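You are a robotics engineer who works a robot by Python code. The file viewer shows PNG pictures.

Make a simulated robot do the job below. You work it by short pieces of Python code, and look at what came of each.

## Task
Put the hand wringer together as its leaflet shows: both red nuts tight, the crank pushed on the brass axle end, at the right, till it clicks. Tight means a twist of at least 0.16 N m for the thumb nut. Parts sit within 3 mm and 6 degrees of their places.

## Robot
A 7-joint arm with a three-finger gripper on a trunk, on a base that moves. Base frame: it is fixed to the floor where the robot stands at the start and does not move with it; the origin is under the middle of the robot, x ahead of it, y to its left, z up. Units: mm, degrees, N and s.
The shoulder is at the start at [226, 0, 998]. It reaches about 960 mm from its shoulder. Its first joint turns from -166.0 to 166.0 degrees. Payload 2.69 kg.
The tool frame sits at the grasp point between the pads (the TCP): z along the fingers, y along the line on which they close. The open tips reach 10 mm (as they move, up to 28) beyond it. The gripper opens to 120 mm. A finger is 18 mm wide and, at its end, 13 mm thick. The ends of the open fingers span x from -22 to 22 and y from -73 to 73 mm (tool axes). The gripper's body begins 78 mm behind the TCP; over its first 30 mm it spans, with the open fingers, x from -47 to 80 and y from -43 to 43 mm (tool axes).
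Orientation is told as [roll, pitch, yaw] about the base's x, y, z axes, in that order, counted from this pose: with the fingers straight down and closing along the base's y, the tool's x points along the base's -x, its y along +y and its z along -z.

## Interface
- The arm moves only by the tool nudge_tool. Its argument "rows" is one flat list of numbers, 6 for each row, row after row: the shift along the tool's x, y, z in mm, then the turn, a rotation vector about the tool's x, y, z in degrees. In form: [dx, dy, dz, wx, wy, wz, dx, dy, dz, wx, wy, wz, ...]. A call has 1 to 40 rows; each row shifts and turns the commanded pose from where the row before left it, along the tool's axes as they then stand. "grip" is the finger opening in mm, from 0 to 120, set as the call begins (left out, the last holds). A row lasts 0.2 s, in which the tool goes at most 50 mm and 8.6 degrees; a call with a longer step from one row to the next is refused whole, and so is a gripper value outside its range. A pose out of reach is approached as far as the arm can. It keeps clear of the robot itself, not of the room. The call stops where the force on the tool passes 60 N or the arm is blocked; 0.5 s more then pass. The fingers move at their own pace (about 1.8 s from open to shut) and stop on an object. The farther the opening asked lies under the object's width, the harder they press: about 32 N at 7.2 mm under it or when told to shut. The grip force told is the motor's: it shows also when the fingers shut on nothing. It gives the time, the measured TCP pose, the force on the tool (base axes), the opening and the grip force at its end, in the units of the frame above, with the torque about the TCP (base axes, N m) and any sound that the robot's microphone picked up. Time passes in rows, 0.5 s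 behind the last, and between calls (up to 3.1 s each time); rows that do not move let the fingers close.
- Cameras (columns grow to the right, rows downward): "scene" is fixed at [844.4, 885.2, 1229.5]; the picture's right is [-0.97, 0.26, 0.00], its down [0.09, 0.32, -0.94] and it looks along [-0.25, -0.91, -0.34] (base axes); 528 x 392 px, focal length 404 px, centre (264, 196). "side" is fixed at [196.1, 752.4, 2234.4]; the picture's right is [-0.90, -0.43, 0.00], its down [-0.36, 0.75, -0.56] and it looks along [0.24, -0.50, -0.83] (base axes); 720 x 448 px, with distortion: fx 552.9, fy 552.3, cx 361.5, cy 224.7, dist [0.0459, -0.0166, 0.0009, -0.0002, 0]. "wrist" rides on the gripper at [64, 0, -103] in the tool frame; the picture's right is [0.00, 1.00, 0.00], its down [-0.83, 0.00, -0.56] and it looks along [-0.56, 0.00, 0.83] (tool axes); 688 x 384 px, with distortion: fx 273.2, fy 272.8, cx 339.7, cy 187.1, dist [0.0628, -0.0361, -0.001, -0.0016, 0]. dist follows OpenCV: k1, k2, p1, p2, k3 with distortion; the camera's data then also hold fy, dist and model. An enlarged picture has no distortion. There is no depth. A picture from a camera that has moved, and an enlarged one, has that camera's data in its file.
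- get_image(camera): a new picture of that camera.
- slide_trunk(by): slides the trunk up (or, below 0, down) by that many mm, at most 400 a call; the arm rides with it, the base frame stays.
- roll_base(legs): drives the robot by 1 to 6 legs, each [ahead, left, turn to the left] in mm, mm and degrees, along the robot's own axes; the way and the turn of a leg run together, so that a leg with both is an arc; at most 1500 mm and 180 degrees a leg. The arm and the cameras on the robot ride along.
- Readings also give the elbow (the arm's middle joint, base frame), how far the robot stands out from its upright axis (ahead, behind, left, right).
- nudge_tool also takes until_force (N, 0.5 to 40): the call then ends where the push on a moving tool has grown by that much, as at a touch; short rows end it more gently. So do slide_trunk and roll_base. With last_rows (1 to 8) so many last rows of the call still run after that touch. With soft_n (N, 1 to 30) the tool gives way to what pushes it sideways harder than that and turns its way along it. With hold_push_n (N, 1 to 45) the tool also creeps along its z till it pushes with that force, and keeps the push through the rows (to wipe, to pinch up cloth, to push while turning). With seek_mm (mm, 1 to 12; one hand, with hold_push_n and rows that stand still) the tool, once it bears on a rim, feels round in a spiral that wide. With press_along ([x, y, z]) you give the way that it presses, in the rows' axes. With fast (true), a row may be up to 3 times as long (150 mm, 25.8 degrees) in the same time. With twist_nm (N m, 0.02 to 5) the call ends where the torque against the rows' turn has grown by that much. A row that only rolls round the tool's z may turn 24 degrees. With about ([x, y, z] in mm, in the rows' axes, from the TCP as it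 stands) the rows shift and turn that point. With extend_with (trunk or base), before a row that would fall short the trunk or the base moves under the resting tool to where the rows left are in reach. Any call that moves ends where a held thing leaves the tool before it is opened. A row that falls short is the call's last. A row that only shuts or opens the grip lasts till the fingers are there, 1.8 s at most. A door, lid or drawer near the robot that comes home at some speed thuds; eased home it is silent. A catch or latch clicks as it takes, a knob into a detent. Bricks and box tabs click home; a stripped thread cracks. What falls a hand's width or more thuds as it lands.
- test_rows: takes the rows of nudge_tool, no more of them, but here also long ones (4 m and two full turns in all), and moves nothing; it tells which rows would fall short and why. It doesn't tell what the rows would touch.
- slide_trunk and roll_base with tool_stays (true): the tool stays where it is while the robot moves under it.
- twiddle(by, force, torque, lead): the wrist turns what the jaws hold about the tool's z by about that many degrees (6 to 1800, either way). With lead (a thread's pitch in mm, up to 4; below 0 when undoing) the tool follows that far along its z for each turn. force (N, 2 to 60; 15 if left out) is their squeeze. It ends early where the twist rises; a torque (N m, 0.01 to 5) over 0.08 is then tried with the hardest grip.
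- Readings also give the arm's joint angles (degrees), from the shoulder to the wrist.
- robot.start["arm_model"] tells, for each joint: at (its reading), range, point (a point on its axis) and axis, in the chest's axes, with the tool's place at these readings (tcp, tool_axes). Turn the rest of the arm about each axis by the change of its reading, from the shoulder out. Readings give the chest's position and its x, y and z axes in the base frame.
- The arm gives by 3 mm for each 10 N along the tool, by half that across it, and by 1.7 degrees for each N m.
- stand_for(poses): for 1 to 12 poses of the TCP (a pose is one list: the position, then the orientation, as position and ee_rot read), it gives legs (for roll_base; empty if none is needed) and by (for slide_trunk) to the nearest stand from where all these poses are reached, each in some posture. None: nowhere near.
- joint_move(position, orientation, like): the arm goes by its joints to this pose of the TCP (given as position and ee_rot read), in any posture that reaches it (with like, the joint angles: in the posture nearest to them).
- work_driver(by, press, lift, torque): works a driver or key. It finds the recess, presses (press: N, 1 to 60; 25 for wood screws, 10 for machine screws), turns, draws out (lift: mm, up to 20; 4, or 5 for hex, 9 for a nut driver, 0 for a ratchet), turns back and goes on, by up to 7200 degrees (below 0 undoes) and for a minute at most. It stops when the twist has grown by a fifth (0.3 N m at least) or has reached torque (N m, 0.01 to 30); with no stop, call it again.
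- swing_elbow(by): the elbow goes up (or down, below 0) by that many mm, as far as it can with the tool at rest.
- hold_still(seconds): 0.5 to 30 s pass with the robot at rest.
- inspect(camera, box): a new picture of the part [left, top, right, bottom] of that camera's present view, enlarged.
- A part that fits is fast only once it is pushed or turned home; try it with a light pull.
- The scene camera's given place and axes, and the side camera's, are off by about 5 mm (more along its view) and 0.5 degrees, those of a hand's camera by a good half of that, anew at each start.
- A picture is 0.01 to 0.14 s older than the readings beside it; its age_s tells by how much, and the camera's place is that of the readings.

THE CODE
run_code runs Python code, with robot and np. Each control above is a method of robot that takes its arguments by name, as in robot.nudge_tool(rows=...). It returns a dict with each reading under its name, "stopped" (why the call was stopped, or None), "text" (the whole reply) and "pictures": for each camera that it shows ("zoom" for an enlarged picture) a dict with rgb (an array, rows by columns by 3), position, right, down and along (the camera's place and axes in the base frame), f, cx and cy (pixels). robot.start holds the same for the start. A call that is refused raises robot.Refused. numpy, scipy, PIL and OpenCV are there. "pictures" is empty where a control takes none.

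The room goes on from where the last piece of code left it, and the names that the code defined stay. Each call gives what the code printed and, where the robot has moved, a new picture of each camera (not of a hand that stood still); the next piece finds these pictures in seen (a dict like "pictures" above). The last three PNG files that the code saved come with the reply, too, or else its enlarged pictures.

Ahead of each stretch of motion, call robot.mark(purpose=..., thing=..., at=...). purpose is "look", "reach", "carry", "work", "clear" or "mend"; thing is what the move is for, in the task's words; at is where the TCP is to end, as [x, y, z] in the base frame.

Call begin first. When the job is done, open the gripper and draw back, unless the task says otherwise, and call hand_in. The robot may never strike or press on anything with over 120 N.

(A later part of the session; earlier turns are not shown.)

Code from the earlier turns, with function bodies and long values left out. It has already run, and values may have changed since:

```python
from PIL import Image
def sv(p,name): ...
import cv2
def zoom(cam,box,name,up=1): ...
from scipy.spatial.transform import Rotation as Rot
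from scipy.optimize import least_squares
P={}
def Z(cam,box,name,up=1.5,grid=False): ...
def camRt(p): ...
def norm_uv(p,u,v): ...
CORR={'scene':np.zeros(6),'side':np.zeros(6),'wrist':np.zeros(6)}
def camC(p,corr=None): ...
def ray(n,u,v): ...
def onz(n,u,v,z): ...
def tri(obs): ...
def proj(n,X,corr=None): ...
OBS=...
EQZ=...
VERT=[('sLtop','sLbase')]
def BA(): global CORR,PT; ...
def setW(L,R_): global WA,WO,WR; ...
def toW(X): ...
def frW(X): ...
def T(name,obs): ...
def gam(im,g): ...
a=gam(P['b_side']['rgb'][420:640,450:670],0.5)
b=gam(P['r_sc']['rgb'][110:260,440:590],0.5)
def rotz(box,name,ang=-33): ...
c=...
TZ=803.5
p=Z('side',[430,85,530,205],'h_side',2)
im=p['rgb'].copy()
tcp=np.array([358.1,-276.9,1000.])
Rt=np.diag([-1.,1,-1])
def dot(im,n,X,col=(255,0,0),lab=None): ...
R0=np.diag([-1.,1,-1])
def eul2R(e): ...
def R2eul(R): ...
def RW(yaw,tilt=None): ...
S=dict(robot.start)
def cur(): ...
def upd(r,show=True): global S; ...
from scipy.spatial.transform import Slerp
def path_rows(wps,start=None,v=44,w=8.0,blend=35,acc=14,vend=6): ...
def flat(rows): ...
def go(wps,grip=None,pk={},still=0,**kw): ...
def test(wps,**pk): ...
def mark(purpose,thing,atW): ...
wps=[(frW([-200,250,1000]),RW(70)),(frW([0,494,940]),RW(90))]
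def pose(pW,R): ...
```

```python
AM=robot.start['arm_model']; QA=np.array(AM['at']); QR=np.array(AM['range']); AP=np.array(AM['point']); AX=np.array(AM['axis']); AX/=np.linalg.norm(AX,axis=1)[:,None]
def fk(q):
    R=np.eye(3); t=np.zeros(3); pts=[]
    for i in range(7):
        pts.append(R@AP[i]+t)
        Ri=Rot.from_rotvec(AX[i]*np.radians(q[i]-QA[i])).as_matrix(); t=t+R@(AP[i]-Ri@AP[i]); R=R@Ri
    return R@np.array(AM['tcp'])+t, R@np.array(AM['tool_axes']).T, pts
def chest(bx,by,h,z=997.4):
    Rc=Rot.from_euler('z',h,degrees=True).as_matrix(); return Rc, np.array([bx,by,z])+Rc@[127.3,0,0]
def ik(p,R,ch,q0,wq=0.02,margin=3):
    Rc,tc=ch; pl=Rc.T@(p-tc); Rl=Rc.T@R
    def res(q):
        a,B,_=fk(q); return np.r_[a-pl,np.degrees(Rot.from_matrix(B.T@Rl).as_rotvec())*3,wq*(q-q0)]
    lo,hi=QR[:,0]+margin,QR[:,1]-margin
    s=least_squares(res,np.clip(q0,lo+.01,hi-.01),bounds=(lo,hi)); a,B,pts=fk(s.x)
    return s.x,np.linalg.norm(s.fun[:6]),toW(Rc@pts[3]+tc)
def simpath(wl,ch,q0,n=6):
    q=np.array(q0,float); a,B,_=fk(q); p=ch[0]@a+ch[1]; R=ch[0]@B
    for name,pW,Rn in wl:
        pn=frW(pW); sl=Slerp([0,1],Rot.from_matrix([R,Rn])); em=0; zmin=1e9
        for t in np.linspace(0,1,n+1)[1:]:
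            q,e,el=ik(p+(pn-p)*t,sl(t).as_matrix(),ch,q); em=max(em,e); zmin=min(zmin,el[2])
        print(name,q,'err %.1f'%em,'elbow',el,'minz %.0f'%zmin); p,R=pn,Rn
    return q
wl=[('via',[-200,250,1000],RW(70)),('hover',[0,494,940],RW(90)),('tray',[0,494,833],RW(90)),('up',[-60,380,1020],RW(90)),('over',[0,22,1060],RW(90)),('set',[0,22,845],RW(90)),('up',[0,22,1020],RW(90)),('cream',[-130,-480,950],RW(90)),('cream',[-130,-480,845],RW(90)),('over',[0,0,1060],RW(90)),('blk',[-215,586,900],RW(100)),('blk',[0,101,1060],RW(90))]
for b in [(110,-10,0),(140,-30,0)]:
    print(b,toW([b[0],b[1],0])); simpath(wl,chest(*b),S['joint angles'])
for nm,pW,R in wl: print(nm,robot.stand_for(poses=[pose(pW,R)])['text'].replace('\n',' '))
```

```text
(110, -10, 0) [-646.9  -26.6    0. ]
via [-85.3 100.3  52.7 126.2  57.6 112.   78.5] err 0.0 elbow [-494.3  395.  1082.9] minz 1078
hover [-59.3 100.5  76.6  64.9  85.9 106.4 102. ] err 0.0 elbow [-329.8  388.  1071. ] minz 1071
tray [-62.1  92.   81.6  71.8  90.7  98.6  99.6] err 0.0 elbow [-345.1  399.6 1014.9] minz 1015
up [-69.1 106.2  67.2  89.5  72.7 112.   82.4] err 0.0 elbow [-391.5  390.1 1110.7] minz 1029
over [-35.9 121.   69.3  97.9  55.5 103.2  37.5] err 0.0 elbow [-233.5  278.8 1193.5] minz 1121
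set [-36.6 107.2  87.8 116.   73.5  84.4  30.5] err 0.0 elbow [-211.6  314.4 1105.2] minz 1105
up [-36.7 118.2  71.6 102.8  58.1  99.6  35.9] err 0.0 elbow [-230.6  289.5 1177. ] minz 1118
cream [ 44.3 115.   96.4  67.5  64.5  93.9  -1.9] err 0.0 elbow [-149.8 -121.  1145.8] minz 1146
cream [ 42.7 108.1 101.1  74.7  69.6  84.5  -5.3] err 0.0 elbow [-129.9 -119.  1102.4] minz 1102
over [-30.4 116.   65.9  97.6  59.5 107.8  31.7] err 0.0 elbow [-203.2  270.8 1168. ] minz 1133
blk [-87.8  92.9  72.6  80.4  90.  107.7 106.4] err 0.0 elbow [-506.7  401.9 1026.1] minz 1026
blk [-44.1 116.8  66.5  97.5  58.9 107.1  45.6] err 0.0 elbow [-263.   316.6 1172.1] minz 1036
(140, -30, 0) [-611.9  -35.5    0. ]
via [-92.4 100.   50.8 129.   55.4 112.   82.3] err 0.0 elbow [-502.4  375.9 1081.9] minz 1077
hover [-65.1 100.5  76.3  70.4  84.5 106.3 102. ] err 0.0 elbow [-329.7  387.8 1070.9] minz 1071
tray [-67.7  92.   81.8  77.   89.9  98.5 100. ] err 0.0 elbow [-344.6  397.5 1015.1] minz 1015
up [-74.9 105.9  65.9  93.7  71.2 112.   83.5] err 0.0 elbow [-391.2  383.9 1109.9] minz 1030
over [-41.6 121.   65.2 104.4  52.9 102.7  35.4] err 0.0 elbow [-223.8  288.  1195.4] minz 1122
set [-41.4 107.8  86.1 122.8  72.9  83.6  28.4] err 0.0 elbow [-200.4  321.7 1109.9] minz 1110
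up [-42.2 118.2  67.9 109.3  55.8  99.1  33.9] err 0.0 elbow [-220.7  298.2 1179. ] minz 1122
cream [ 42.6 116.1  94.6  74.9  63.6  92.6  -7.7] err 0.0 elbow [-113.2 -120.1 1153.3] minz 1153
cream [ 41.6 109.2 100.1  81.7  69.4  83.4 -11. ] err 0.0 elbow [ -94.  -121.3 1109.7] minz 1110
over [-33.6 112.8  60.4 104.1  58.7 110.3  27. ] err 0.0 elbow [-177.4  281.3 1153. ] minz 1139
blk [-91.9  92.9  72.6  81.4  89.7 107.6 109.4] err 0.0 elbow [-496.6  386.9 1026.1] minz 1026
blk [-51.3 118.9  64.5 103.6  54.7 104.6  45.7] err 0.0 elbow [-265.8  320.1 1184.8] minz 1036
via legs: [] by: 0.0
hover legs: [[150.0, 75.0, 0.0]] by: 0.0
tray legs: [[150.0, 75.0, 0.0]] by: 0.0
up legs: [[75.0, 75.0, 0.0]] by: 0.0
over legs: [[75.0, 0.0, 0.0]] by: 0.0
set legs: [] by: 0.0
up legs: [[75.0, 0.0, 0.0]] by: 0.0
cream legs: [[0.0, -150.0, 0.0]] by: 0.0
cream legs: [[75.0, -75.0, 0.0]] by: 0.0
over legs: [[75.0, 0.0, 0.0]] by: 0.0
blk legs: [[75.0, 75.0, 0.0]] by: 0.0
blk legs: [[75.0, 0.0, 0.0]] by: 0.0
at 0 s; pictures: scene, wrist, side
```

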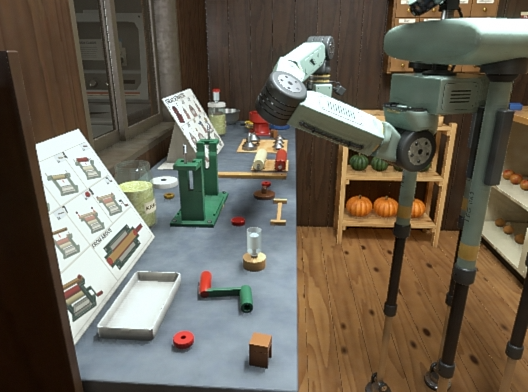

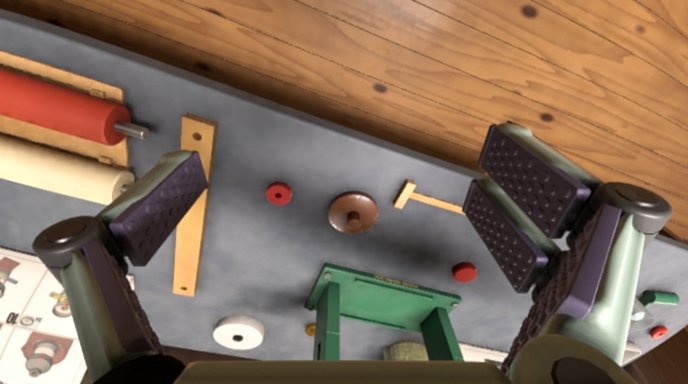

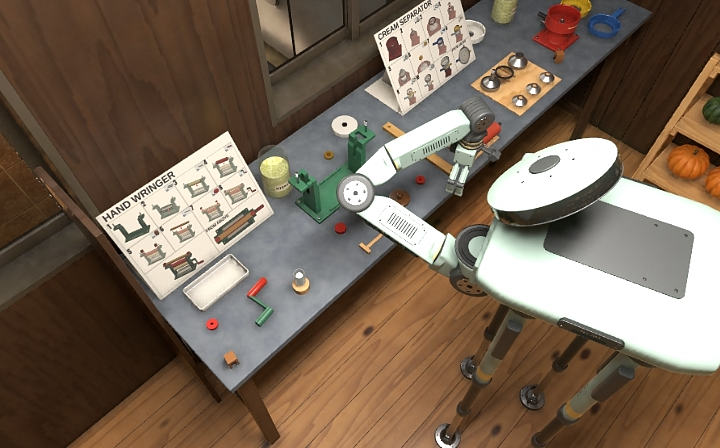

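```python
mark('reach','tray',[0,494,834])
upd(robot.roll_base(legs=[[125,-15,0]]))
print(S['robot x, y, heading'])
wps=[(frW([-170,250,1000]),RW(72)),(frW([-10,440,950]),RW(90))]
rows=path_rows(wps); t=robot.test_rows(rows=flat(rows))['text']; print(t)
if 'short' not in t: r=go(wps,grip=106)
```

```text
t 1.5 W [-203.5 -169.9  999.6] rotW [-0.  -0.1 19.4] F_W [-0.9 -0.4 -0.5] M_W [0.03, 0.01, 0.01] gap 120.2 0.2 stopped: None
   q [-4.9, 108.0, 56.2, 126.2, 54.6, 104.1, 48.7] elbowW [ -99.5  160.9 1127.4]
[123.7, -12.3, 0.2]
every row is in reach
t 5.8 W [ -8.8 442.2 947.9] rotW [ 0.3  0.4 90.1] F_W [ 0.5 -0.2  0.9] M_W [0.03, 0.02, -0.01] gap 106.0 0.0 stopped: None
   q [-65.8, 105.5, 80.3, 79.4, 75.9, 102.4, 92.8] elbowW [-354.5  392.6 1099.8]
   > joints allow a turn about the tool's z of: [80.0, -270.0]
at 6 s; pictures: scene, wrist, side
```

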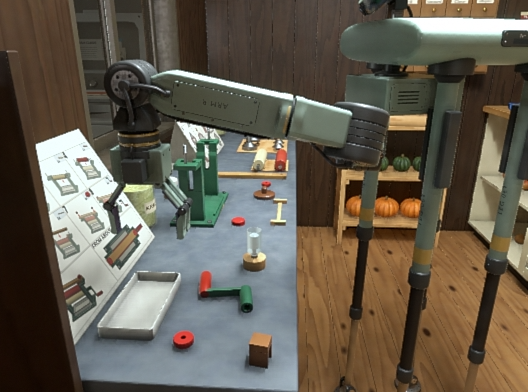

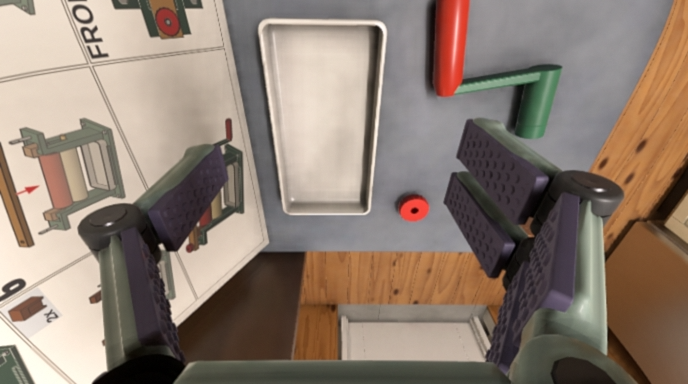

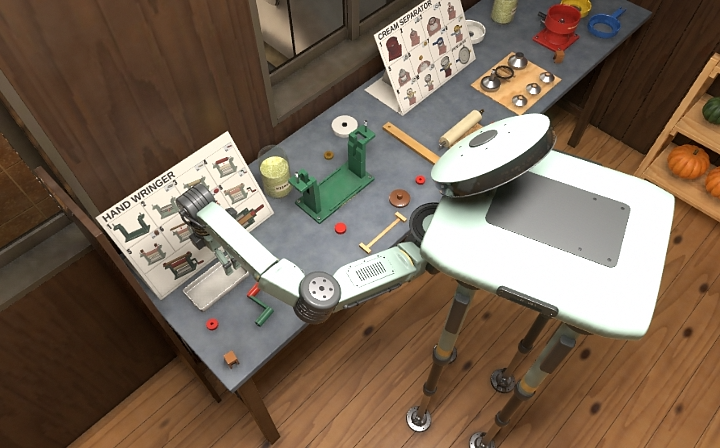

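```python
p=Z('wrist',[230,0,590,240],'t_w',2); print(p['position'],p['along'],S['position'])
Z('side',[420,95,510,165],'r_side2',2)
Z('side',[290,160,390,230],'f_side3',2)
```

```text
[ 845.8  157.8 1052. ] [ 0.2  0.5 -0.8] [867.7, 219.9, 947.9]
at 6 s; pictures: t_w.png, r_side2.png, f_side3.png
```

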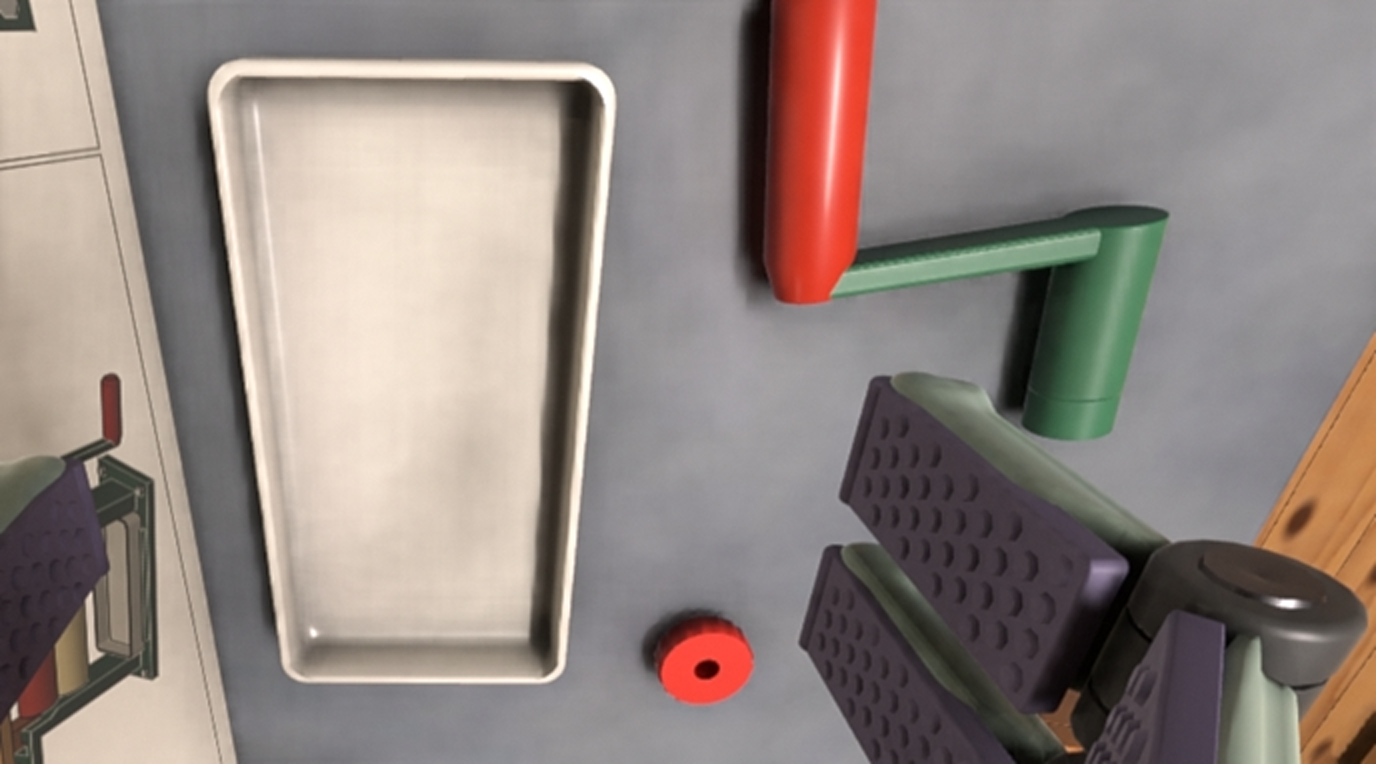

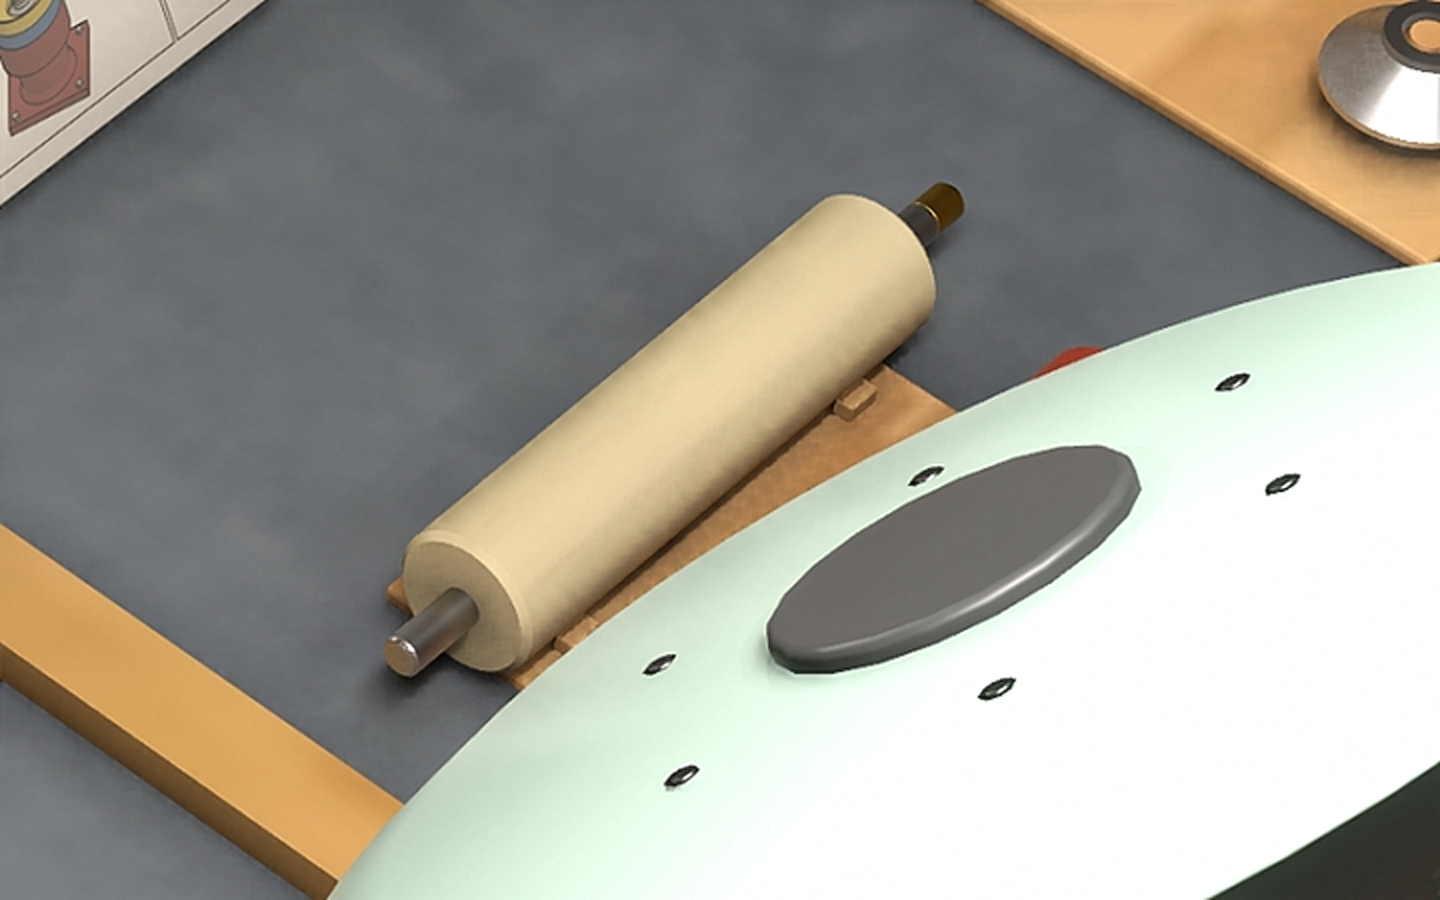

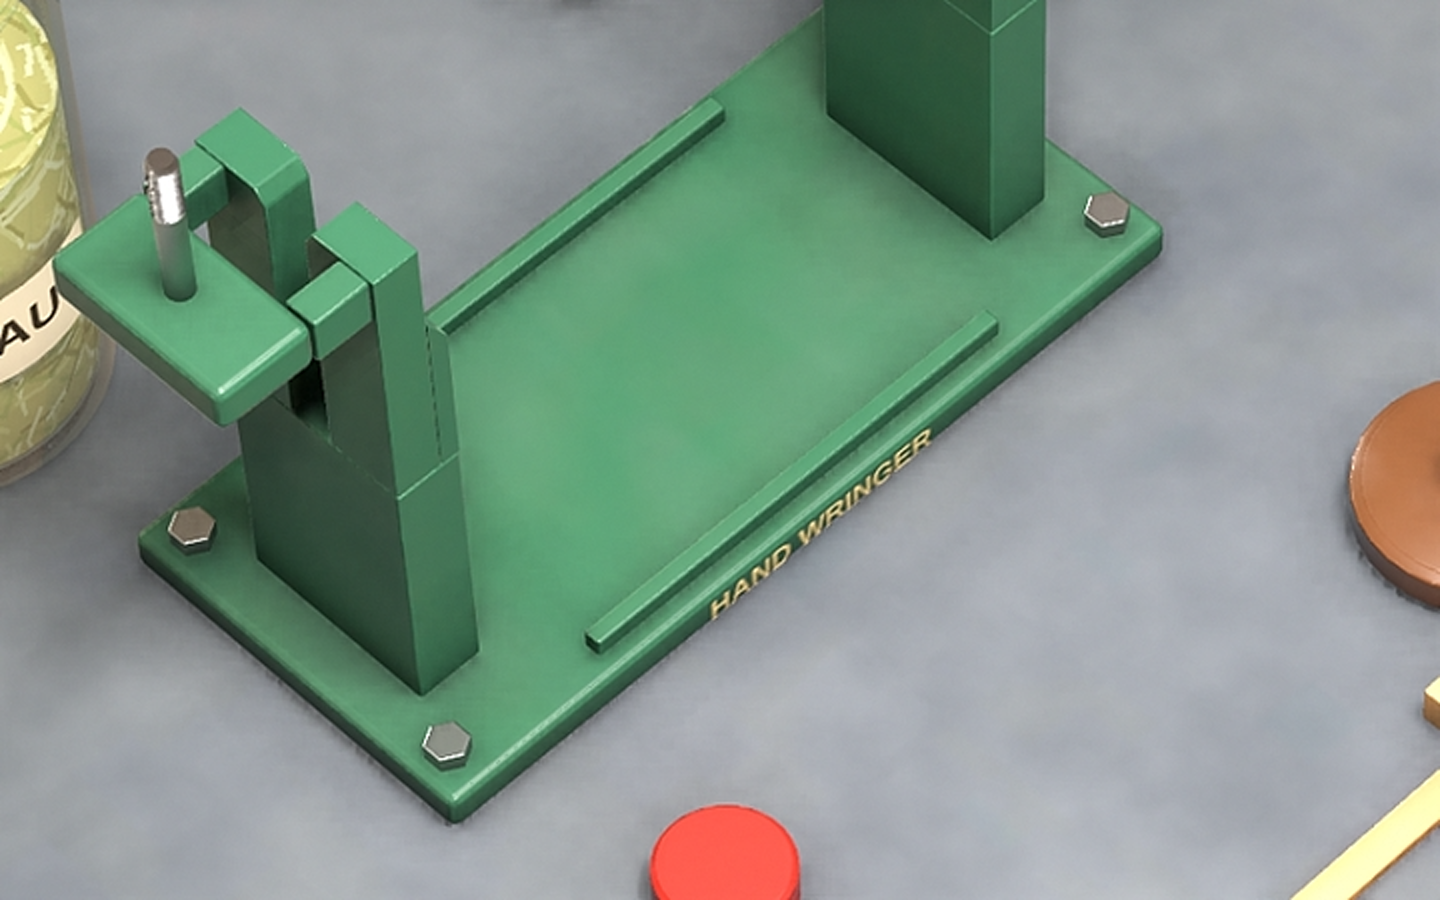

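```python
P['t_w']['pose']=cur()
OBS['nut2'].append(('t_w',707,669))
OBS['bFR'].append(('f_side3',1106,211))
OBS['hend']=[('t_side',677,390),('c_sc',261,423)]; del OBS['hend']
CAMT=np.array([64,0,-103.]); 
def toolcam(n):
    R,t=camRt(P[n]); p,Rt=P[n]['pose']; return R@Rt, Rt.T@(t-p)
print(toolcam('t_w'))
def ray_tool(n,u,v):
    t,d=ray(n,u,v); p,Rt=P[n]['pose']; return Rt.T@(t-p),Rt.T@d
def on_tool(n,u,v,axis,val):
    t,d=ray_tool(n,u,v); return t+d*(val-t[axis])/d[axis]
for uv,y in [((873,378),53),((840,497),53),((826,548),53),((800,644),53),((83,462),-53),((108,568),-53)]:
    print(uv,on_tool('t_w',*uv,1,y))
print(tri(OBS['nut2']))
for uv in [(219,70),(606,74),(559,675),(289,676)]: print(toW(onz('t_w',*uv,826)))
Z('scene',[95,170,205,250],'g_sc',2)
Z('side',[195,225,255,285],'g_side',1.5)
Z('wrist',[140,100,540,290],'g_w',2); P['g_w']['pose']=cur()
```

```text
(array([[ 0. ,  1. ,  0. ],
       [-0.8,  0. , -0.6],
       [-0.6,  0. ,  0.8]]), array([  66.6,    0.7, -103.6]))
(873, 378) [26.7 53.   6.6]
(840, 497) [ 9.7 53.   6.7]
(826, 548) [ 1.5 53.   6.8]
(800, 644) [-15.7  53.    6.7]
(83, 462) [ 11.3 -53.   13. ]
(108, 568) [ -6.1 -53.   12.4]
(array([827.4, 358.8, 817.4]), [0.2, 0.2, 0.5, 0.4])
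[ 43.2 388.3 826. ]
[-41.4 388.2 826. ]
[-42.5 556.1 826. ]
[ 44.8 556.9 826. ]
at 6 s; pictures: g_sc.png, g_side.png, g_w.png
```

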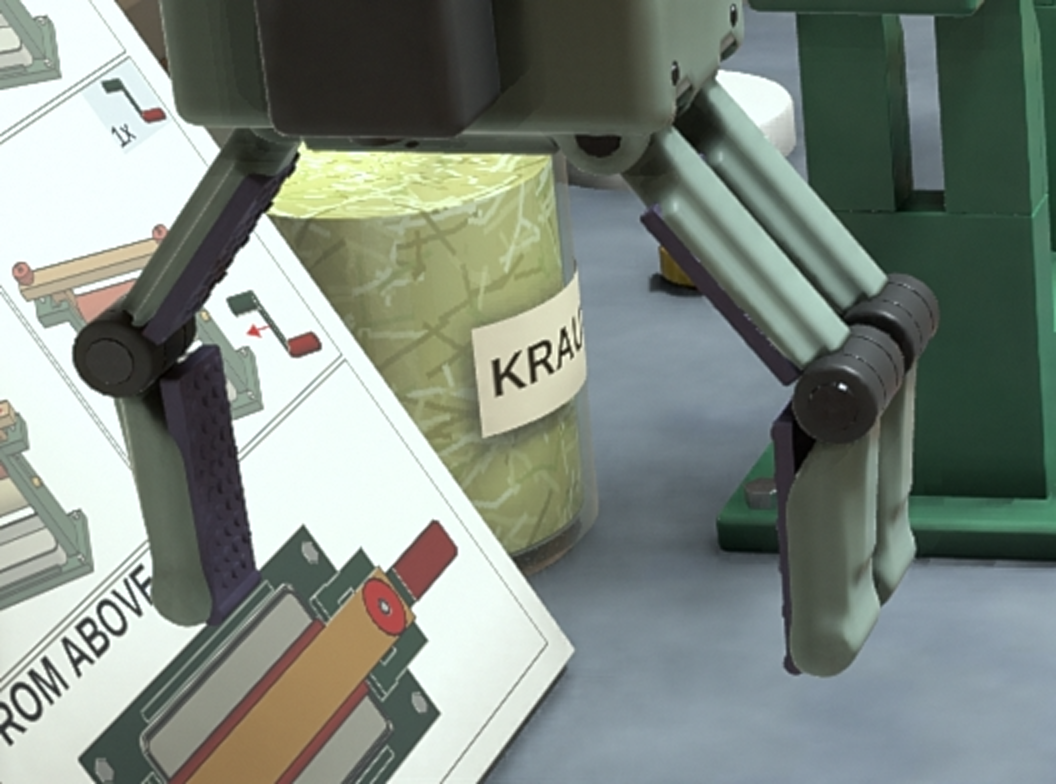

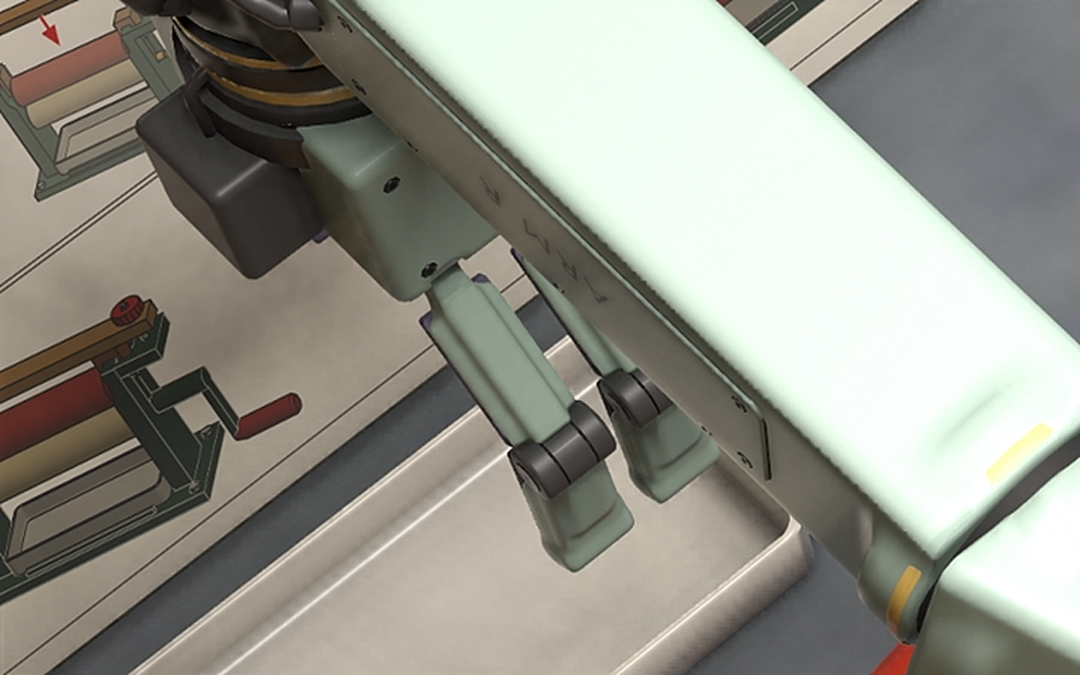

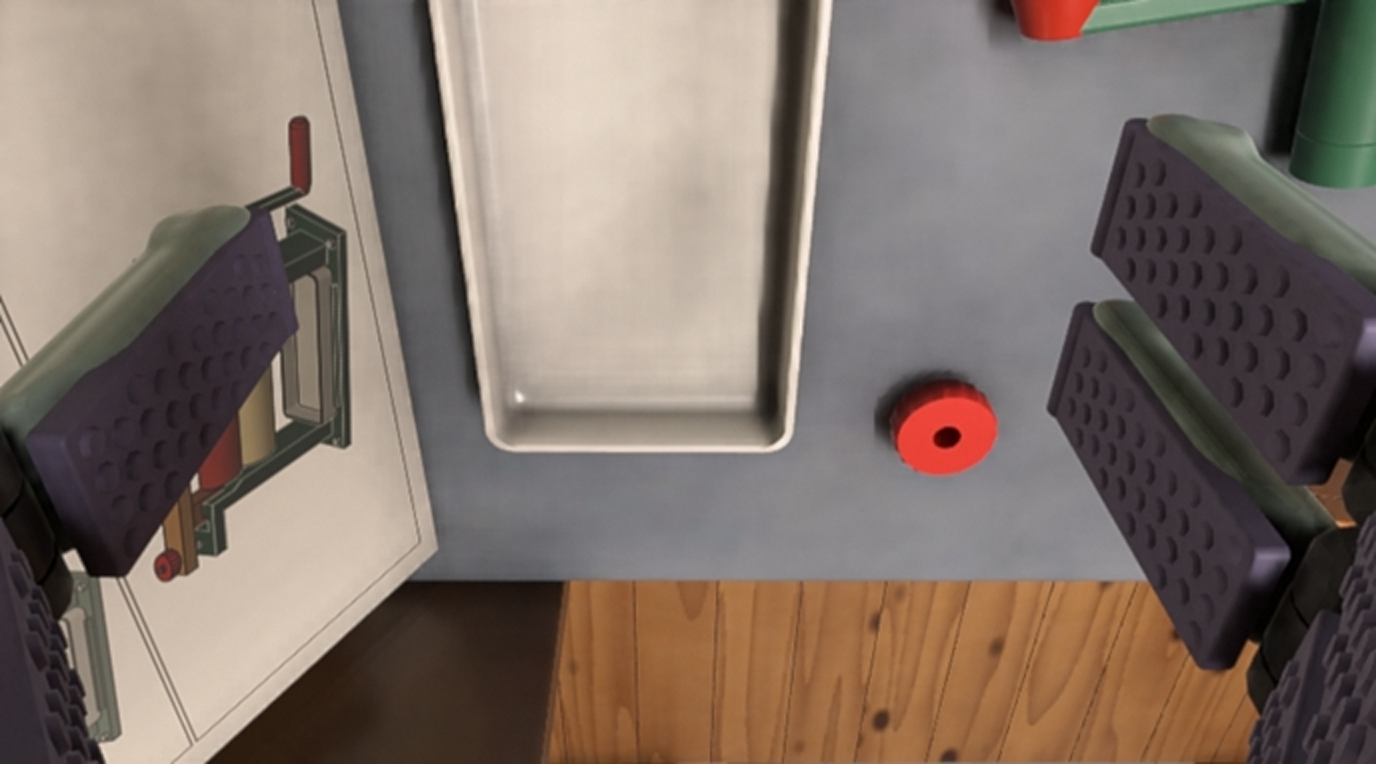

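```python
for n in ('g_sc','g_side'): P[n]['pose']=cur()
# finger pad tip corners: (picture, u, v, finger centre index(-1,0,1), edge sign, side sign, gap key)
FING=[('g_w',1127,121,1,1,1,106),('g_w',1091,250,1,-1,1,106),('g_w',1076,305,-1,1,1,106),('g_w',1048,409,-1,-1,1,106),('g_w',269,212,0,1,-1,106),('g_w',297,328,0,-1,-1,106),
      ('g_sc',786,668,-1,-1,1,106),('g_sc',218,622,0,-1,-1,106),('g_sc',260,580,0,1,-1,106)]
def BA(verbose=True):
    global CORR,PT,FP
    keys=list(OBS); X0=np.array([tri(OBS[k])[0] for k in keys]); cams=['scene','side','wrist']; gk=sorted({f[6] for f in FING}); ng=len(gk)
    def res(x):
        corr={c:x[6*i:6*i+6] for i,c in enumerate(cams)}; hw,pit=x[18:20]; G=dict(zip(gk,x[20:20+2*ng].reshape(-1,2))); X=dict(zip(keys,x[20+2*ng:].reshape(-1,3))); r=[]
        for k in keys:
            for n,u,v in OBS[k]:
                p=P[n]; d=np.linalg.norm(X[k]-p['position'])
                sig=max(1.2,0.4*p['f']/d)
                r+=list((proj(n,X[k],corr)-[u,v])/sig)
        for n,u,v,ci,e,sd,g in FING:
            p=P[n]; pp,Rt=p['pose']; Y=pp+Rt@[ci*pit+e*hw,sd*G[g][0],G[g][1]]; d=np.linalg.norm(Y-p['position'])
            r+=list((proj(n,Y,corr)-[u,v])/max(1.2,(0.4 if p['cam']=='wrist' else 0.6)*p['f']/d))
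        r+=[(hw-8.7)/0.4,(pit-13)/0.3]+[(G[g][0]-g/2)/1.0 for g in gk]
        for c in cams:
            s=np.array([4,4,7,.4,.4,.4])*(0.6 if c=='wrist' else 1); r+=list(corr[c]/s)
        for a,b in EQZ: r.append((X[a][2]-X[b][2])/0.3)
        for a,b in VERT: r+=list((X[a][:2]-X[b][:2])/0.3)
        return np.array(r)
    x0=np.r_[np.concatenate([CORR[c] for c in cams]),8.7,13,np.ravel([[g/2,15] for g in gk]),X0.ravel()]
    s=least_squares(res,x0,loss='soft_l1')
    CORR={c:s.x[6*i:6*i+6] for i,c in enumerate(cams)}; PT=dict(zip(keys,s.x[20+2*ng:].reshape(-1,3)))
    print('cost',s.cost,'finger',s.x[18:20+2*ng],gk)
    for c in cams: print(c,np.round(CORR[c],2).tolist())
    old=(WO.copy(),WA); setW(PT['sLbase'],PT['sRbase']); print('W',WO,round(WA,2),'was',old)
    if verbose:
        for k in keys: print(k,toW(PT[k]),tri(OBS[k])[1])
BA()
for uv in [(219,70),(606,74),(559,675),(289,676)]: print(toW(onz('t_w',*uv,826)))
```

```text
cost 17.866378818698387 finger [ 8.8 13.1 53.7 14.1] [106]
scene [1.91, -0.04, -5.15, 0.13, -0.01, 0.06]
side [-1.54, -2.61, -2.38, 0.03, -0.29, -0.04]
wrist [-1.86, 0.26, 5.74, 0.11, -0.45, 0.26]
W [ 732.6 -199.6    0. ] -19.25 was (array([ 728.9, -200.1,    0. ]), np.float64(-19.426502828902578))
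bFL [-45.6 114.6 817.2] [0.4, 0.2, 0.3]
bBL [ 46.5 114.6 817.2] [0.2, 0.2]
bFR [ -45.7 -115.8  817.2] [0.2, 0.1, 0.1]
sLtop [   0.   140.5 1022.5] [0.1, 0.1]
sLbase [  0.  140.6 976.9] [0.2, 0.2]
sRbase [   0.  -140.6  976.9] [0.2, 0.2]
cap [-117.    89.9  812.4] [0.2, 0.8, 0.7]
nut1 [-169.9 -223.7  815.2] [0.2, 0.4, 0.4]
barfar [  62.  -324.5  815.4] [0.1, 0.1]
gold [121.9 -88.4 813.8] [0.3, 0.3]
disc [ 179.5 -221.1  819. ] [0.1, 0.1]
knob [-171.3 -121.8  832.9] [0.5, 0.5]
nut2 [-93.6 561.4 815.3] [0.2, 0.2, 0.5, 0.3]
A [-204.6  573.3  839.5] [0.2, 0.2]
B [-232.3  578.   839.4] [0.7, 0.7]
C [-227.3  602.7  839.5] [0.1, 0.1]
D [-200.1  597.7  839.5] [0.0, 0.0]
sb1 [ -130.9 -1091.9   816.9] [0.1, 0.1]
sb2 [ -131.2 -1206.3   816.9] [0.0, 0.0]
brd [-239.7 -562.1  806.5] [0.1, 0.1]
redax [-211.3 -368.2  829.4] [0.1, 0.1]
barnear [-217.9 -324.2  815.4] [0.2, 0.2]
sock [-183.1  474.5  812.2] [0.0, 0.0]
hnear [-100.8  439.4  812.2] [0.3, 0.3]
b2a [ -156.6 -1024.3   839.5] [0.2, 0.2]
b2b [ -175.4 -1044.9   839.5] [0.1, 0.1]
[ 41.9 389.9 826. ]
[-41.5 389.7 826. ]
[-43.  555.7 826. ]
[ 43.3 556.6 826. ]
at 6 s; pictures: none, as the robot has not moved
```

```python
def T(name,obs):
    X,e=tri(obs); print(name,'W',toW(X),e); return toW(X)
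def OZ(n,pts,z): 
    o=np.array([toW(onz(n,u,v,z)) for u,v in pts]); print(o[:,:2].round(1).tolist()); return o
T('t1',[('t_side',538,68),('t_sc',279,196),('t_w',219,70)])
T('t2',[('t_side',675,195),('t_sc',523,205),('t_w',606,74)])
T('t3',[('t_side',326,481),('t_sc',359,535),('t_w',559,675)])
T('t4',[('t_side',191,340),('t_sc',49,518),('t_w',289,676)])
OZ('t_w',[(208,100),(281,660),(617,105),(566,665),(260,59),(570,62),(310,683),(540,683)],823)
T('post FL in',[('f_side3',478,651),('f_sc1',582,667),('f_w',745,266)])
T('post FR in',[('f_side3',991,239),('f_sc2',456,690),('f_w',355,178)])
T('post FR out',[('f_side3',1044,197),('f_w',309,168)])
print('rails'); OZ('f_side3',[(585,634),(596,642),(987,311),(998,319),(710,97),(724,106),(440,327)],817.5)
print('post feet'); OZ('f_side3',[(478,651),(421,694),(258,556),(991,239),(827,114),(1044,197)],813.5)
T('blk foot',[('b_sc',692,637),('b_side',550,615)])
# leaflet plane
T('leaf top right',[('side0',228,131),('scene0',79,129)])
T('leaf bottom right',[('side0',276,212),('scene0',155,235)])
```

```text
t1 W [ 41.9 390.3 824.8] [0.5, 0.4, 0.4]
t2 W [-41.3 389.6 825. ] [0.3, 0.4, 0.4]
t3 W [-42.8 557.1 823.9] [0.5, 0.5, 0.5]
t4 W [ 42.5 557.4 824.1] [1.1, 0.3, 1.3]
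[[45.8, 395.8], [45.9, 552.4], [-45.0, 395.8], [-45.4, 554.0], [33.4, 387.9], [-33.9, 387.7], [37.5, 561.9], [-37.4, 561.5]]
post FL in W [-29.7  89.7 814.3] [0.2, 0.2, 0.1]
post FR in W [-29.5 -90.1 814.4] [0.2, 0.3, 0.4]
post FR out W [ -29.7 -109.5  814.9] [0.3, 0.3]
rails
[[-46.7, 69.2], [-50.3, 69.0], [-46.9, -71.2], [-50.6, -71.4], [53.0, -71.0], [48.2, -71.4], [47.9, 29.2]]
post feet
[[-29.5, 89.3], [-28.9, 107.9], [30.2, 107.7], [-29.2, -90.8], [29.8, -90.5], [-29.3, -110.1]]
blk foot W [-226.7  602.7  801.1] [0.2, 0.2]
leaf top right W [ 221.9  196.9 1066.9] [0.3, 0.3]
leaf bottom right W [ 73.2 189.8 807.4] [1.5, 1.5]
at 6 s; pictures: none, as the robot has not moved
```

```python
TZ=801.3
mark('reach','tray',[0.3,496.5,829.5])
r=go([(frW([0.3,490,875]),RW(90)),(frW([0.3,496.5,829.5]),RW(90))],pk=dict(v=30,acc=10,vend=4))
```

```text
t 7.8 W [  0.5 495.6 830.9] rotW [-0.2 -0.3 89.8] F_W [-0.1  0.3  0.7] M_W [0.02, 0.01, -0.01] gap 106.0 0.1 stopped: None
   q [-64.3, 96.6, 88.2, 73.5, 84.4, 93.4, 99.9] elbowW [-350.1  398.9 1037.5]
   > joints allow a turn about the tool's z of: [70.0, -270.0]
at 8 s; pictures: scene, wrist, side
```

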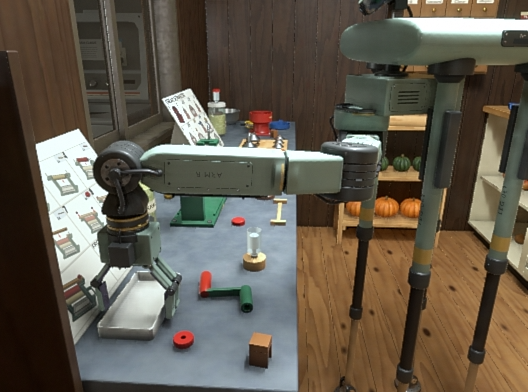

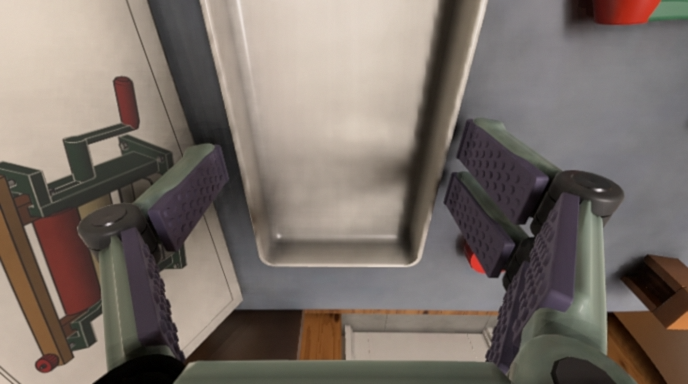

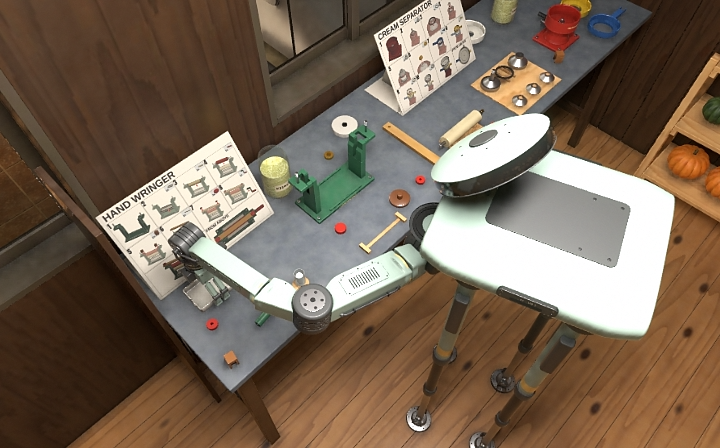

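```python
# what the aim would be if rows add to the last aim
WOo=np.array([728.9,-200.1,0]); WRo=Rot.from_euler('z',-19.4265,degrees=True).as_matrix()
c1=WRo@np.array([-10,440,950.])+WOo; C1=WRo@Rot.from_euler('z',90,degrees=True).as_matrix()@R0
m1,M1=P['t_w']['pose']; t2=frW([0.3,496.5,829.5]); T2=RW(90)
c2=c1+C1@M1.T@(t2-m1); C2=C1@M1.T@T2
print('aim if kept',toW(c2),R2eul(WR.T@C2))
r=upd(robot.nudge_tool(rows=[0]*6,grip=84))
Z('wrist',[160,0,540,300],'t_w2',2); P['t_w2']['pose']=cur()
```

```text
aim if kept [ -0.2 495.  832.1] [-0.3 -0.4 89.9]
t 8.8 W [  0.3 495.6 831.1] rotW [-0.1 -0.3 89.8] F_W [ 0.4  0.  -0.1] M_W [0.03, -0.06, 0.02] gap 90.0 24.6 stopped: None
   q [-64.3, 96.6, 88.1, 73.5, 84.4, 93.5, 99.9] elbowW [-347.8  399.9 1039.1]
   > mean force: [-0.03, 0.18, 0.16]
   > joints allow a turn about the tool's z of: [70.0, -270.0]
at 9 s; pictures: scene, wrist, side, t_w2.png
```

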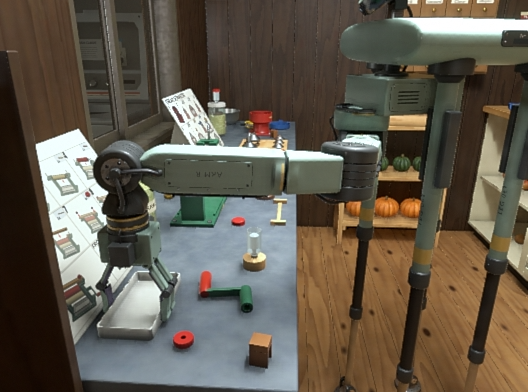

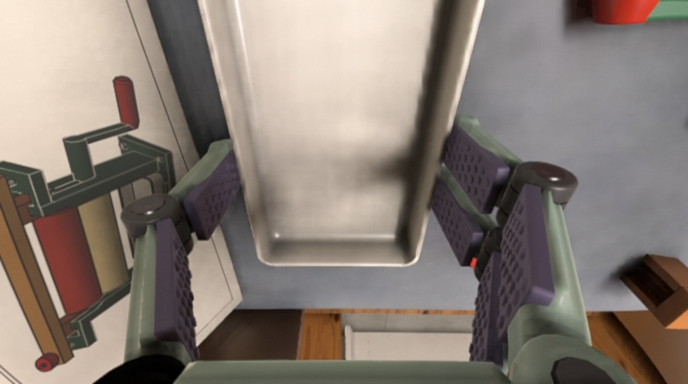

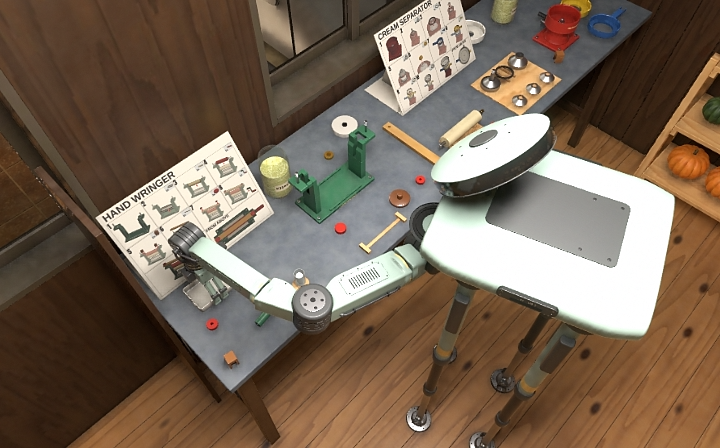

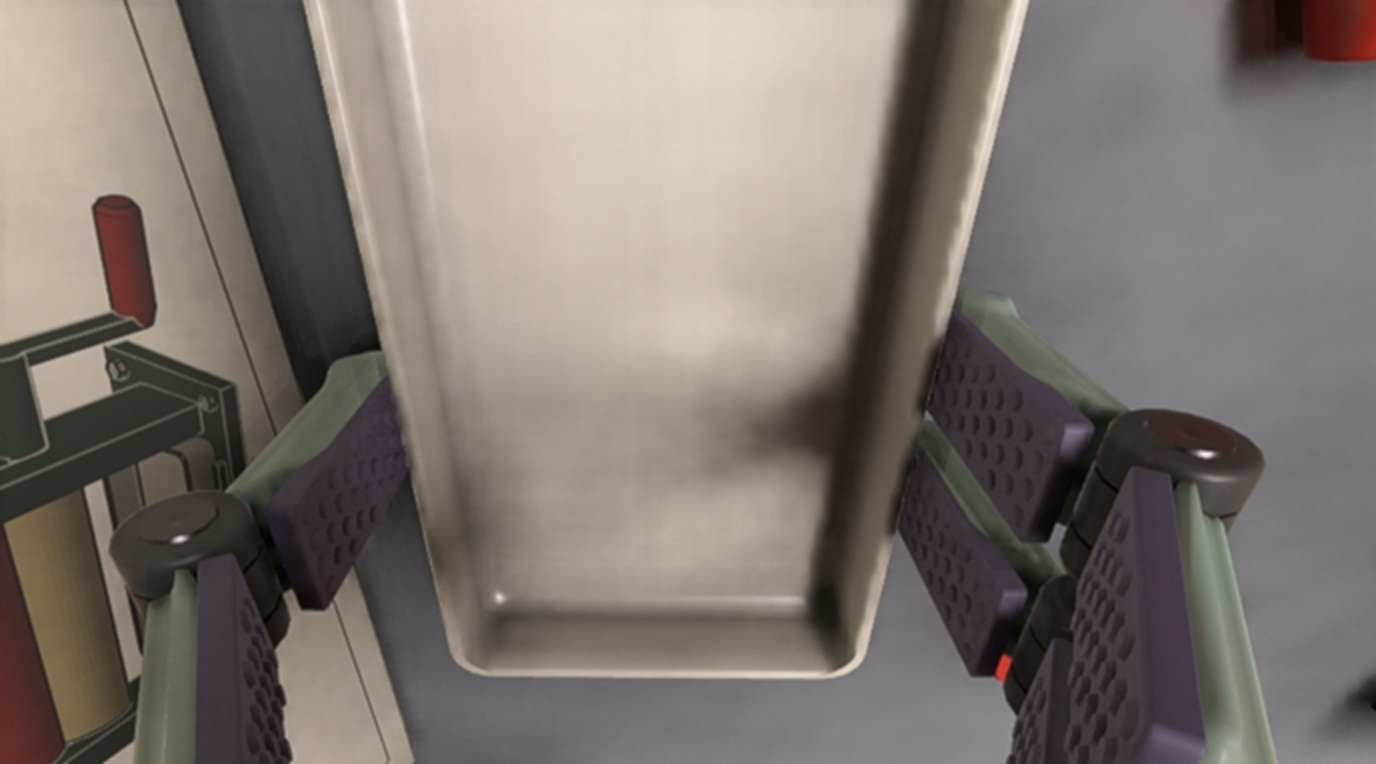

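```python
OZ('t_w2',[(500,677),(820,678),(305,0),(450,640),(1027,0),(869,640)],823.5)
CMD=[c2.copy(),C2.copy()]
def apply_rows(rows):
    p,R=CMD
    for r_ in np.reshape(rows,(-1,6)):
        p=p+R@r_[:3]; R=R@Rot.from_rotvec(np.radians(r_[3:])).as_matrix()
    CMD[0],CMD[1]=p,R
def nudge(rows,**kw):
    rows=flat(rows); r=upd(robot.nudge_tool(rows=rows,**kw))
    if r['stopped'] or any(k in kw for k in('hold_push_n','soft_n','seek_mm','about')): CMD[0],CMD[1]=cur()
    else: apply_rows(rows)
    p,R=cur(); print('   err(meas-aim) W',(p-CMD[0])@WR,np.degrees(Rot.from_matrix(R@CMD[1].T).as_rotvec())@WR)
    return r
def go(wps,grip=None,pk={},still=0,check=True,**kw):
    rows=path_rows([(frW(p),R) for p,R in wps],start=tuple(CMD),**pk)
    if still: rows=np.vstack([rows,np.zeros((still,6))])
    assert len(rows)<=40,len(rows)
    if check:
        t=robot.test_rows(rows=flat(rows))['text']
        if 'every row is in reach' not in t: print('NOT MOVED:',t); return None
    if grip is not None: kw['grip']=grip
    return nudge(rows,**kw)
def grip(g): return nudge([0]*6,grip=g)
def ZP(cam,box,name,up=2):
    p=Z(cam,box,name,up); p['pose']=cur(); return p
mark('carry','tray',[0.5,20.5,843])
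r=go([([0,494,900],RW(90)),([-10,330,1066],None),([0.5,20.5,1066],None),([0.5,20.5,1020],None)],pk=dict(v=40,blend=45,acc=10,vend=4))
```

```text
[[37.5, 562.2], [-35.2, 562.1], [46.7, 434.6], [46.9, 550.2], [-44.1, 433.9], [-44.2, 549.6]]
t 11.1 W [  -8.2  367.9 1026.8] rotW [ 0.1  0.1 89.8] F_W [-0.2 -0.1 -0.2] M_W [0.01, -0.01, -0.01] gap 84.5 0.0 stopped: stopped in row 10: the held thing left the tool; the commanded pose is now the measured one
   q [-63.9, 112.3, 74.1, 82.9, 68.7, 107.4, 84.0] elbowW [-350.7  371.1 1145. ]
   > joints allow a turn about the tool's z of: [90.0, -260.0]
   > heard: thud
   > stopped in row 10: the held thing left the tool; the commanded pose is now the measured one
   err(meas-aim) W [0. 0. 0.] [0. 0. 0.]
at 11 s; pictures: scene, wrist, side
```

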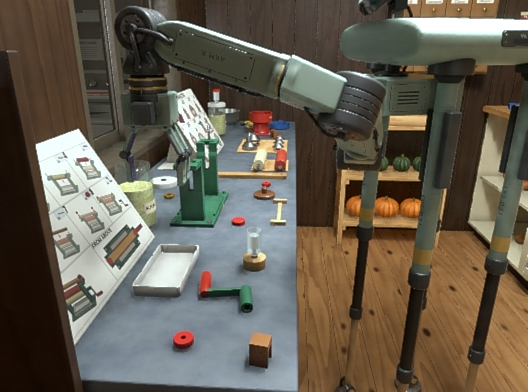

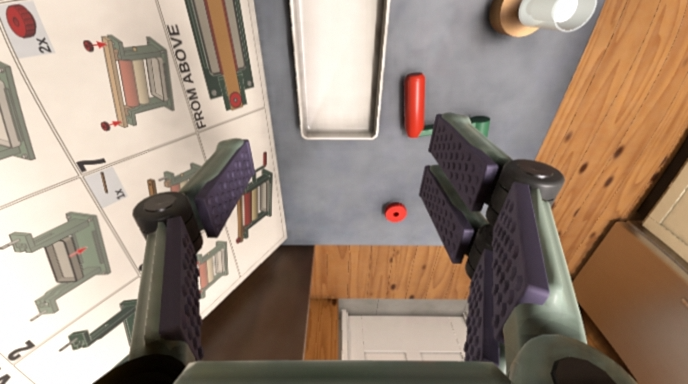

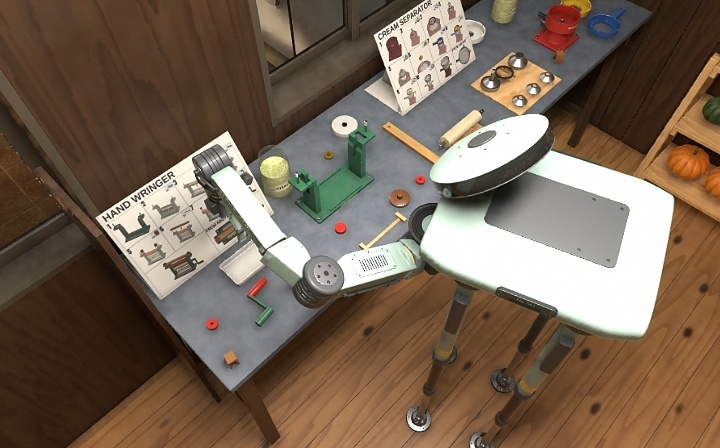

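```python
ZP('wrist',[150,0,550,280],'m_w',2)
ZP('scene',[110,90,220,190],'m_sc',2)
ZP('scene',[120,230,260,320],'m_sc2',2)
```

```text
at 11 s; pictures: m_w.png, m_sc.png, m_sc2.png
```

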